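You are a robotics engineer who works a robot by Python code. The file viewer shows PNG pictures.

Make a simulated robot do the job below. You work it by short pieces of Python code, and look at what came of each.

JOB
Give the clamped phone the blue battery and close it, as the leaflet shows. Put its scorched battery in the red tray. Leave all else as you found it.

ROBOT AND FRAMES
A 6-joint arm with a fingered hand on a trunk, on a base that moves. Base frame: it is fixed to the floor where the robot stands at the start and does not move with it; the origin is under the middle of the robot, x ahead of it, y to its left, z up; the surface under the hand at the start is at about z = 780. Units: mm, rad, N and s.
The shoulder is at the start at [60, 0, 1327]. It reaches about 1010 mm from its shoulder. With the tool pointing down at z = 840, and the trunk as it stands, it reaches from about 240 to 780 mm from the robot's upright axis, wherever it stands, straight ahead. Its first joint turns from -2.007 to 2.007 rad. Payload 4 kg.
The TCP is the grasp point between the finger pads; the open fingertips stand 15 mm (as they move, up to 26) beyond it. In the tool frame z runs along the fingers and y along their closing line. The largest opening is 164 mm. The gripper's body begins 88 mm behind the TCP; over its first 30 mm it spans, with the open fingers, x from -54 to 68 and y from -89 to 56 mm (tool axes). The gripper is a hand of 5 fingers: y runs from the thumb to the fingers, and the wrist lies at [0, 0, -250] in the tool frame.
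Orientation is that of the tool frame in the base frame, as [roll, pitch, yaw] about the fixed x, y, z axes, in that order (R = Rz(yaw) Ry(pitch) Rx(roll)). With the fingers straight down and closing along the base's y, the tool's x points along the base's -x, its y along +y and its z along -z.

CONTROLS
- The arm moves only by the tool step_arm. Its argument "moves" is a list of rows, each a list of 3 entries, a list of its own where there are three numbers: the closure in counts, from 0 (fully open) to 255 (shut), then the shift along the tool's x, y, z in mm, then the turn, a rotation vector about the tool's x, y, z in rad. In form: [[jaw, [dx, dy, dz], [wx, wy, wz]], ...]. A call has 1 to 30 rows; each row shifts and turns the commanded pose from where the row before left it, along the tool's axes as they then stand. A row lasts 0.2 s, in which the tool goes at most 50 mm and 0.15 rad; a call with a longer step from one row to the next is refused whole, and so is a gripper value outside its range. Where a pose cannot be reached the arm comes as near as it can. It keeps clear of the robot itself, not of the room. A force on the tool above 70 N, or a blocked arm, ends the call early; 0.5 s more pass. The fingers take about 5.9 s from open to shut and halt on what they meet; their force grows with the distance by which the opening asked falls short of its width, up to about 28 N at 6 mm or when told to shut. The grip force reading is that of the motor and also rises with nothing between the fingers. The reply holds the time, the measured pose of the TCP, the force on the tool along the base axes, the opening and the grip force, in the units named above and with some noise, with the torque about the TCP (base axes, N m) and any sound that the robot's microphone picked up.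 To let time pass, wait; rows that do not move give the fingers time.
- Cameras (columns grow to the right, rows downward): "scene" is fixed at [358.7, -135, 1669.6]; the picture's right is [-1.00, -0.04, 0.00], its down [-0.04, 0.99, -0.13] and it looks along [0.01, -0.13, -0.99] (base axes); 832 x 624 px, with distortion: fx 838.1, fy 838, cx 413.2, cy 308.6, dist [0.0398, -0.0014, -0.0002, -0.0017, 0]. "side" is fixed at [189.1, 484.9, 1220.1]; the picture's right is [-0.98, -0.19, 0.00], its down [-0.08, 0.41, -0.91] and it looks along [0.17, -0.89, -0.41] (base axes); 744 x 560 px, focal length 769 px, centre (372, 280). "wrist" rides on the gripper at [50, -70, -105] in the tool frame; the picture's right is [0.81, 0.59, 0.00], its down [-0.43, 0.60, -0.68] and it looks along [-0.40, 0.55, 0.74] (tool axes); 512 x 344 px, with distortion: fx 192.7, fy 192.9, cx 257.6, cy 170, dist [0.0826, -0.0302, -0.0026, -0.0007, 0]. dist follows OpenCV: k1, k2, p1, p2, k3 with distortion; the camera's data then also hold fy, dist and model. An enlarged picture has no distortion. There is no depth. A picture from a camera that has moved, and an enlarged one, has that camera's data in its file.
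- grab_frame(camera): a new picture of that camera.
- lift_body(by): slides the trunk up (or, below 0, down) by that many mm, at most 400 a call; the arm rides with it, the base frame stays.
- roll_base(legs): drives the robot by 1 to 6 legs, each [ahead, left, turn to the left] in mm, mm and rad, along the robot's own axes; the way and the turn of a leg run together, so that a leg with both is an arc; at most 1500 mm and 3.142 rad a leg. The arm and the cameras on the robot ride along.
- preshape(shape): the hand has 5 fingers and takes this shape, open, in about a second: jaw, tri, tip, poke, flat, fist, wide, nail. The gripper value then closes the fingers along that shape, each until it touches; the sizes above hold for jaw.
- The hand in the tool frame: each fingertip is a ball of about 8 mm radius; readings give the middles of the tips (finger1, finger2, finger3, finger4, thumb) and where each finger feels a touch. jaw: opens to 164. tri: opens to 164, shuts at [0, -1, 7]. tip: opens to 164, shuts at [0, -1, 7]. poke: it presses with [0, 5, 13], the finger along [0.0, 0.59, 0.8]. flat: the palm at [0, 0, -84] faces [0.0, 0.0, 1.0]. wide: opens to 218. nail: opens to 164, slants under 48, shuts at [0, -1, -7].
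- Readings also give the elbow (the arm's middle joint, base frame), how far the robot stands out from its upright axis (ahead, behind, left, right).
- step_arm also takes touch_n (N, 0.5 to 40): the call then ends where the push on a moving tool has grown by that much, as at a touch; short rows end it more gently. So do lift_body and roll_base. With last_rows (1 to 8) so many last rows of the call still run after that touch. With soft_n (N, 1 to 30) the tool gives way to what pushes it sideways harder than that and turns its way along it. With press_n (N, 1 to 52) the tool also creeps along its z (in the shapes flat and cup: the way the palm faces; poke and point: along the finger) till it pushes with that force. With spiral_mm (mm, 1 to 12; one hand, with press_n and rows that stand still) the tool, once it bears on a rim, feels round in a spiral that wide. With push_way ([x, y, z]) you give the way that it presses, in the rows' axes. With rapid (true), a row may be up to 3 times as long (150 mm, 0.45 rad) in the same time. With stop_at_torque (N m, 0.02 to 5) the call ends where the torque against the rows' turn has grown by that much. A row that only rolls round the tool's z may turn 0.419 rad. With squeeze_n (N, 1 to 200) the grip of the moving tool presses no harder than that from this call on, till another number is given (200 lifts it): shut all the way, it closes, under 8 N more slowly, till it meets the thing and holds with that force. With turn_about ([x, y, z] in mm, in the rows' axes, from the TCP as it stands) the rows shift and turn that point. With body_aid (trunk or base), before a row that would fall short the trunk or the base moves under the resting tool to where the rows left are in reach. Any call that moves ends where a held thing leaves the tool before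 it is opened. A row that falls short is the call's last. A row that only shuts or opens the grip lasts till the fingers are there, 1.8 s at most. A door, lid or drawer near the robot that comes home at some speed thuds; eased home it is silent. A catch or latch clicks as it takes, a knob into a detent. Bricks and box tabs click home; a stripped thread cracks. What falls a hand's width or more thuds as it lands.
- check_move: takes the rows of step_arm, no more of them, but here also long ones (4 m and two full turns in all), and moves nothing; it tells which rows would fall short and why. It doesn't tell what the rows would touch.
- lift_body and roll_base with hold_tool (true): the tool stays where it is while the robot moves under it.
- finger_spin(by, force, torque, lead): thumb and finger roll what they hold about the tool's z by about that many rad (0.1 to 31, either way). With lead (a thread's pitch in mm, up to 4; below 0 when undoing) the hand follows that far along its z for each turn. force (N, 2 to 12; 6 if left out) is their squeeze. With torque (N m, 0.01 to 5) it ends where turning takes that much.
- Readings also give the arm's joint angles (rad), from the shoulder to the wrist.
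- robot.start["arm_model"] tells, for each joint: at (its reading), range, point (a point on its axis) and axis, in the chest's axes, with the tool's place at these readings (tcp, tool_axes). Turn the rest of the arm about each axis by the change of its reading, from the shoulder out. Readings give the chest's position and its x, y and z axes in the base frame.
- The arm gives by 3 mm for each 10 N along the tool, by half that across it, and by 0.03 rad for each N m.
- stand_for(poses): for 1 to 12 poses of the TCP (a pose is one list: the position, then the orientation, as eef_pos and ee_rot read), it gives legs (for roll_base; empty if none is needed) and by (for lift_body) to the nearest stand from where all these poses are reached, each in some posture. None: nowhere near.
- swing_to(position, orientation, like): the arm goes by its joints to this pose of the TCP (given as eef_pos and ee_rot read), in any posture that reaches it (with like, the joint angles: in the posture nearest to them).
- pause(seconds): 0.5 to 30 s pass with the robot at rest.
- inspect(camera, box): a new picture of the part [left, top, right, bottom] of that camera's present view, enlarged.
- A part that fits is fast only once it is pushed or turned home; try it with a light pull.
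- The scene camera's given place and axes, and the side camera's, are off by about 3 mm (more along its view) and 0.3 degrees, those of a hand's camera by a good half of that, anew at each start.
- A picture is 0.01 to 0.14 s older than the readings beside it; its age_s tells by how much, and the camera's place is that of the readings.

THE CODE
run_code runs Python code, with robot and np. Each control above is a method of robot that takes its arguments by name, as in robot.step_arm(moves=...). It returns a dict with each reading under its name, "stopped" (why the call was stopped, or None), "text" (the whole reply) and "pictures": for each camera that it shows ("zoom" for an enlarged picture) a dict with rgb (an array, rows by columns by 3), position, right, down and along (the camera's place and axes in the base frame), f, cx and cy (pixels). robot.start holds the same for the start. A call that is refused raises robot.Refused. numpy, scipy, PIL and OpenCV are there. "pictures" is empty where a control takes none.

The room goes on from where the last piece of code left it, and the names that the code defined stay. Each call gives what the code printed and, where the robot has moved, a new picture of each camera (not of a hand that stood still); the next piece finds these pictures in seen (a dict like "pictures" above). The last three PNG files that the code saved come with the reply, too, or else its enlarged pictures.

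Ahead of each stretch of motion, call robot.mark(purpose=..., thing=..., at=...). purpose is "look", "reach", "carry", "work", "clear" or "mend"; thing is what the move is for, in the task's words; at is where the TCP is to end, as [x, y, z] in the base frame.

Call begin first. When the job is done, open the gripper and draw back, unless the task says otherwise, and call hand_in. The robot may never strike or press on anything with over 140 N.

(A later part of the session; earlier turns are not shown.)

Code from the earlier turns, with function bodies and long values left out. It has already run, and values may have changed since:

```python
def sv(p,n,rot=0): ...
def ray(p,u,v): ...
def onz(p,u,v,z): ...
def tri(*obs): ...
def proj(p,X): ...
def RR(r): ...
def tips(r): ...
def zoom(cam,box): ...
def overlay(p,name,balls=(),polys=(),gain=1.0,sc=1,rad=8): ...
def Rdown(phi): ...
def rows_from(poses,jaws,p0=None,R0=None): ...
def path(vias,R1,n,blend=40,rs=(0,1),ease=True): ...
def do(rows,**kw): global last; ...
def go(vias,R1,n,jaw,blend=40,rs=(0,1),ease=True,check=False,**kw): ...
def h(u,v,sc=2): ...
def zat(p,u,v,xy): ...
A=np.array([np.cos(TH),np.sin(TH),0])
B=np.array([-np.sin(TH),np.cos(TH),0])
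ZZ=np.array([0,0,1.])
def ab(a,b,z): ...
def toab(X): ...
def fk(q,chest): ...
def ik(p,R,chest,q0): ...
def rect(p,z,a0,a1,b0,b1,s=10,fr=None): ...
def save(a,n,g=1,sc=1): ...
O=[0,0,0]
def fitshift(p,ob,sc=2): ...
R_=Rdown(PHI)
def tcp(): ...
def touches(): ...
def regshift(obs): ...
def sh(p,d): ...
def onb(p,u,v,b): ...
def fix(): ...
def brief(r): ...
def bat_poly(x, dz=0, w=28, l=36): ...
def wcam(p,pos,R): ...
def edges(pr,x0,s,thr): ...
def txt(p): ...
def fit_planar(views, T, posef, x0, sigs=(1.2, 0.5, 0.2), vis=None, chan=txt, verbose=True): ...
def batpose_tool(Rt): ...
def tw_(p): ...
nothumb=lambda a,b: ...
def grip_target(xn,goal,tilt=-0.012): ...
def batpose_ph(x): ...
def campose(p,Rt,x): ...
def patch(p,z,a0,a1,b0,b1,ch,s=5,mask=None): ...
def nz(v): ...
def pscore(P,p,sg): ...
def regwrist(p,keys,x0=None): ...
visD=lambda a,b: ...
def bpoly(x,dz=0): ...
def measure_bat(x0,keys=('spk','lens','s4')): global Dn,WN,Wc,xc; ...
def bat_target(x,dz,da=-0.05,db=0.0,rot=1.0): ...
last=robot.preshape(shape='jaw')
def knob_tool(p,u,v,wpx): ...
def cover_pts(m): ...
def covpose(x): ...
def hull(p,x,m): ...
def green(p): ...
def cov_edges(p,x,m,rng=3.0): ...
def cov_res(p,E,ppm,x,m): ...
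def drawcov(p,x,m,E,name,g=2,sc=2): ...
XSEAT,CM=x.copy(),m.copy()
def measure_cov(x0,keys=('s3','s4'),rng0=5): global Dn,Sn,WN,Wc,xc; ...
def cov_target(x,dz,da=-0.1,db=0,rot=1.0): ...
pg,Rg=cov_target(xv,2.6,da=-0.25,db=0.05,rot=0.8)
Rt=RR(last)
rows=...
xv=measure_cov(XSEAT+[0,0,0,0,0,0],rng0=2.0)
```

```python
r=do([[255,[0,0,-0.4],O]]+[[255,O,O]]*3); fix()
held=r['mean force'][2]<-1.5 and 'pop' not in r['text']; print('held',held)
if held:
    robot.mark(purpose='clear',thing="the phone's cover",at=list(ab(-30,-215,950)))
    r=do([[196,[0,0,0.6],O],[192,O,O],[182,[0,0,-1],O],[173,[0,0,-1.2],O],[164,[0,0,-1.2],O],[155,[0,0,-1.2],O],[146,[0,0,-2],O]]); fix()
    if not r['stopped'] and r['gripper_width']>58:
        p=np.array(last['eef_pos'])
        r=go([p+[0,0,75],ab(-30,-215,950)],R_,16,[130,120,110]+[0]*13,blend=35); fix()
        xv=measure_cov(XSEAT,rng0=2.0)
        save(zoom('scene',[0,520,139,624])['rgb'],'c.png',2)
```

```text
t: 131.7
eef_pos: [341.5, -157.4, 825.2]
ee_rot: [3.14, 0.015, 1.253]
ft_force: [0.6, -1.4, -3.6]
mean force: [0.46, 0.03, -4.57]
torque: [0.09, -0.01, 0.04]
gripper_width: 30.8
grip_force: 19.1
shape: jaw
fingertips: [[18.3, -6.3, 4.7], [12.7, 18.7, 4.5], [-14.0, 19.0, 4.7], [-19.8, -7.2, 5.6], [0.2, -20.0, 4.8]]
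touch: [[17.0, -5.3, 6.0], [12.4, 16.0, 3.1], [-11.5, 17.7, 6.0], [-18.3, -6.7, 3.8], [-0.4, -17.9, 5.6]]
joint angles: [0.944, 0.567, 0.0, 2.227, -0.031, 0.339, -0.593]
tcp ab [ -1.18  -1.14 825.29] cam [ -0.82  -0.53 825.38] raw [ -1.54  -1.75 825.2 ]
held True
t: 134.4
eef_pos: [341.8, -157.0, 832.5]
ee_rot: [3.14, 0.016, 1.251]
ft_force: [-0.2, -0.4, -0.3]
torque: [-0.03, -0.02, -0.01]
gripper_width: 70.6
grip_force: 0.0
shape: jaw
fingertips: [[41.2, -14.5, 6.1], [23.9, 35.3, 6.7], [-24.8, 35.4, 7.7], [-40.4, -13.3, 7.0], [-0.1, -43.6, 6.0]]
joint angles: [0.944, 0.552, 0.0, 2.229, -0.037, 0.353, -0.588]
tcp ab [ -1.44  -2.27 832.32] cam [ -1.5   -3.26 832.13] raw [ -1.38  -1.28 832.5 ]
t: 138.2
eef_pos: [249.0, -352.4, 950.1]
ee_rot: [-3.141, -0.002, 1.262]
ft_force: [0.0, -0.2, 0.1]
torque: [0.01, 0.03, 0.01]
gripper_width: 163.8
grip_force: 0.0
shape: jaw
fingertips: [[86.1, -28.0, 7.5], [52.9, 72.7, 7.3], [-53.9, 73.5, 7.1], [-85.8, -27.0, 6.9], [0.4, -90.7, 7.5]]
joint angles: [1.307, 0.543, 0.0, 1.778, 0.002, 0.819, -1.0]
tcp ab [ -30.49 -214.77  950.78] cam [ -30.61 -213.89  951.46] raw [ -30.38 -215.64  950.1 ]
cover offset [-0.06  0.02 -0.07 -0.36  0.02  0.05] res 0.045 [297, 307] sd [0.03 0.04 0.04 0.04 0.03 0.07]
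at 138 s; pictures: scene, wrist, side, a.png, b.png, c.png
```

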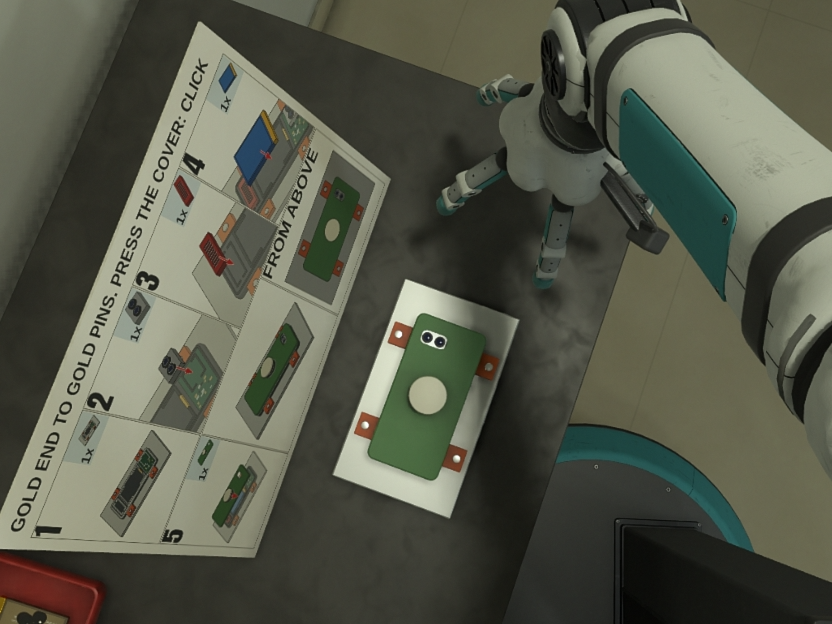

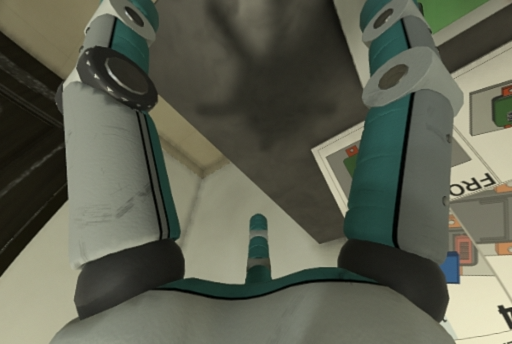

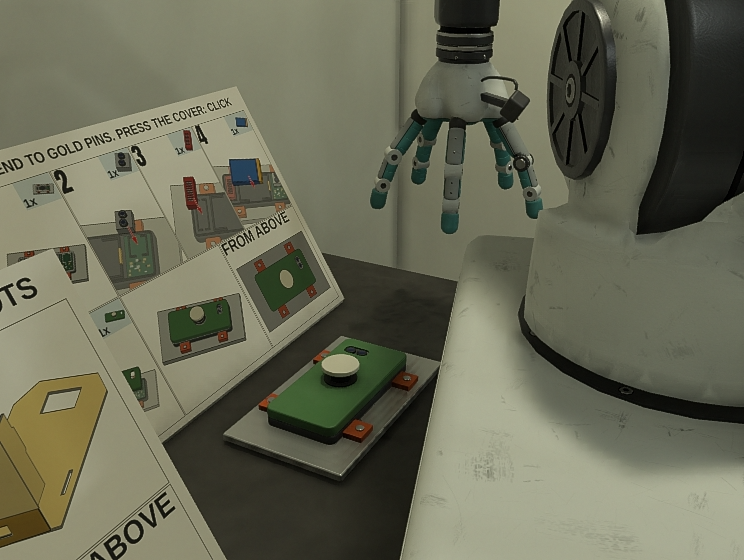

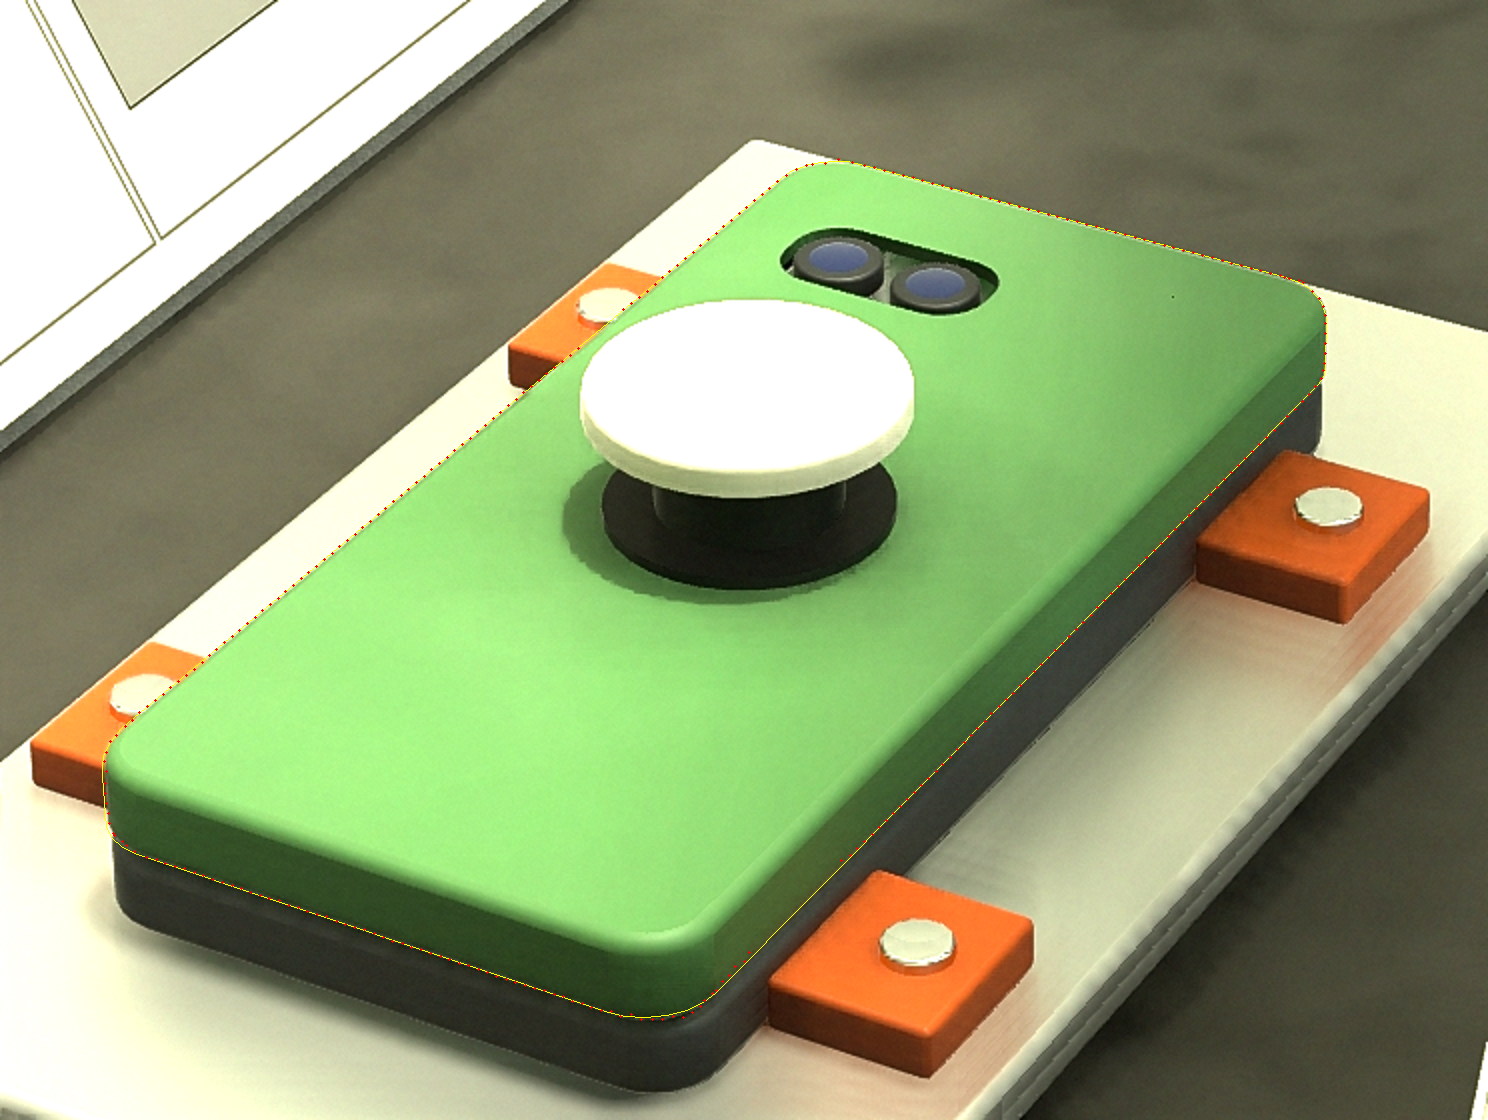

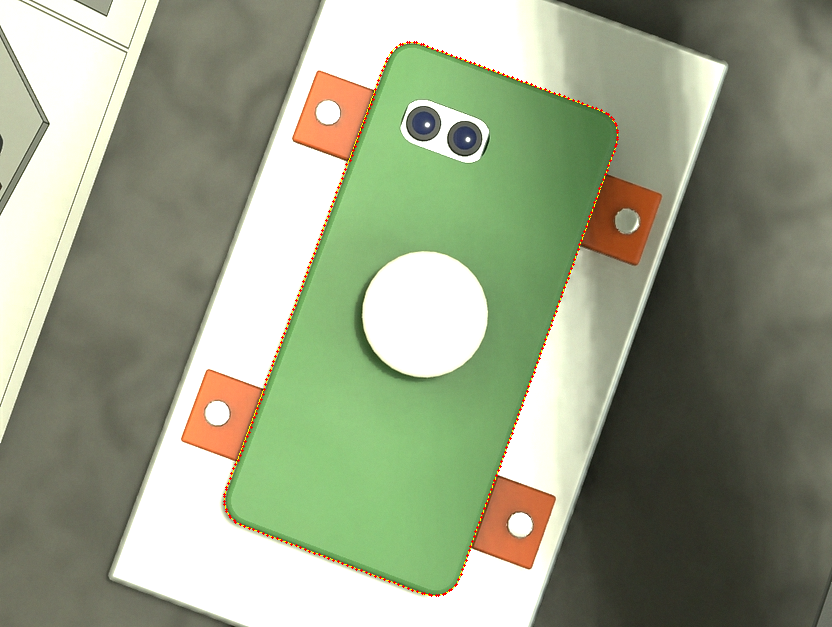

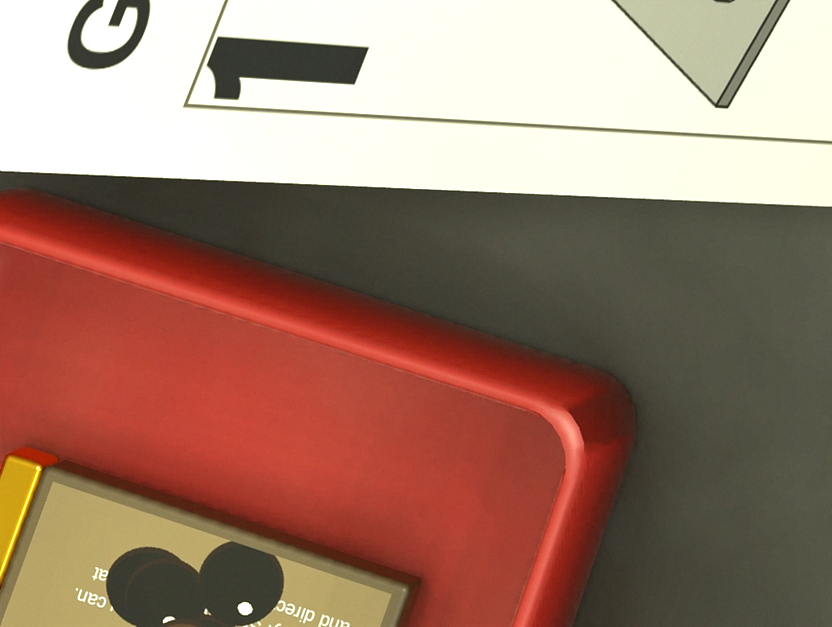

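Request:
hand_in()

```text
Handed in.
```

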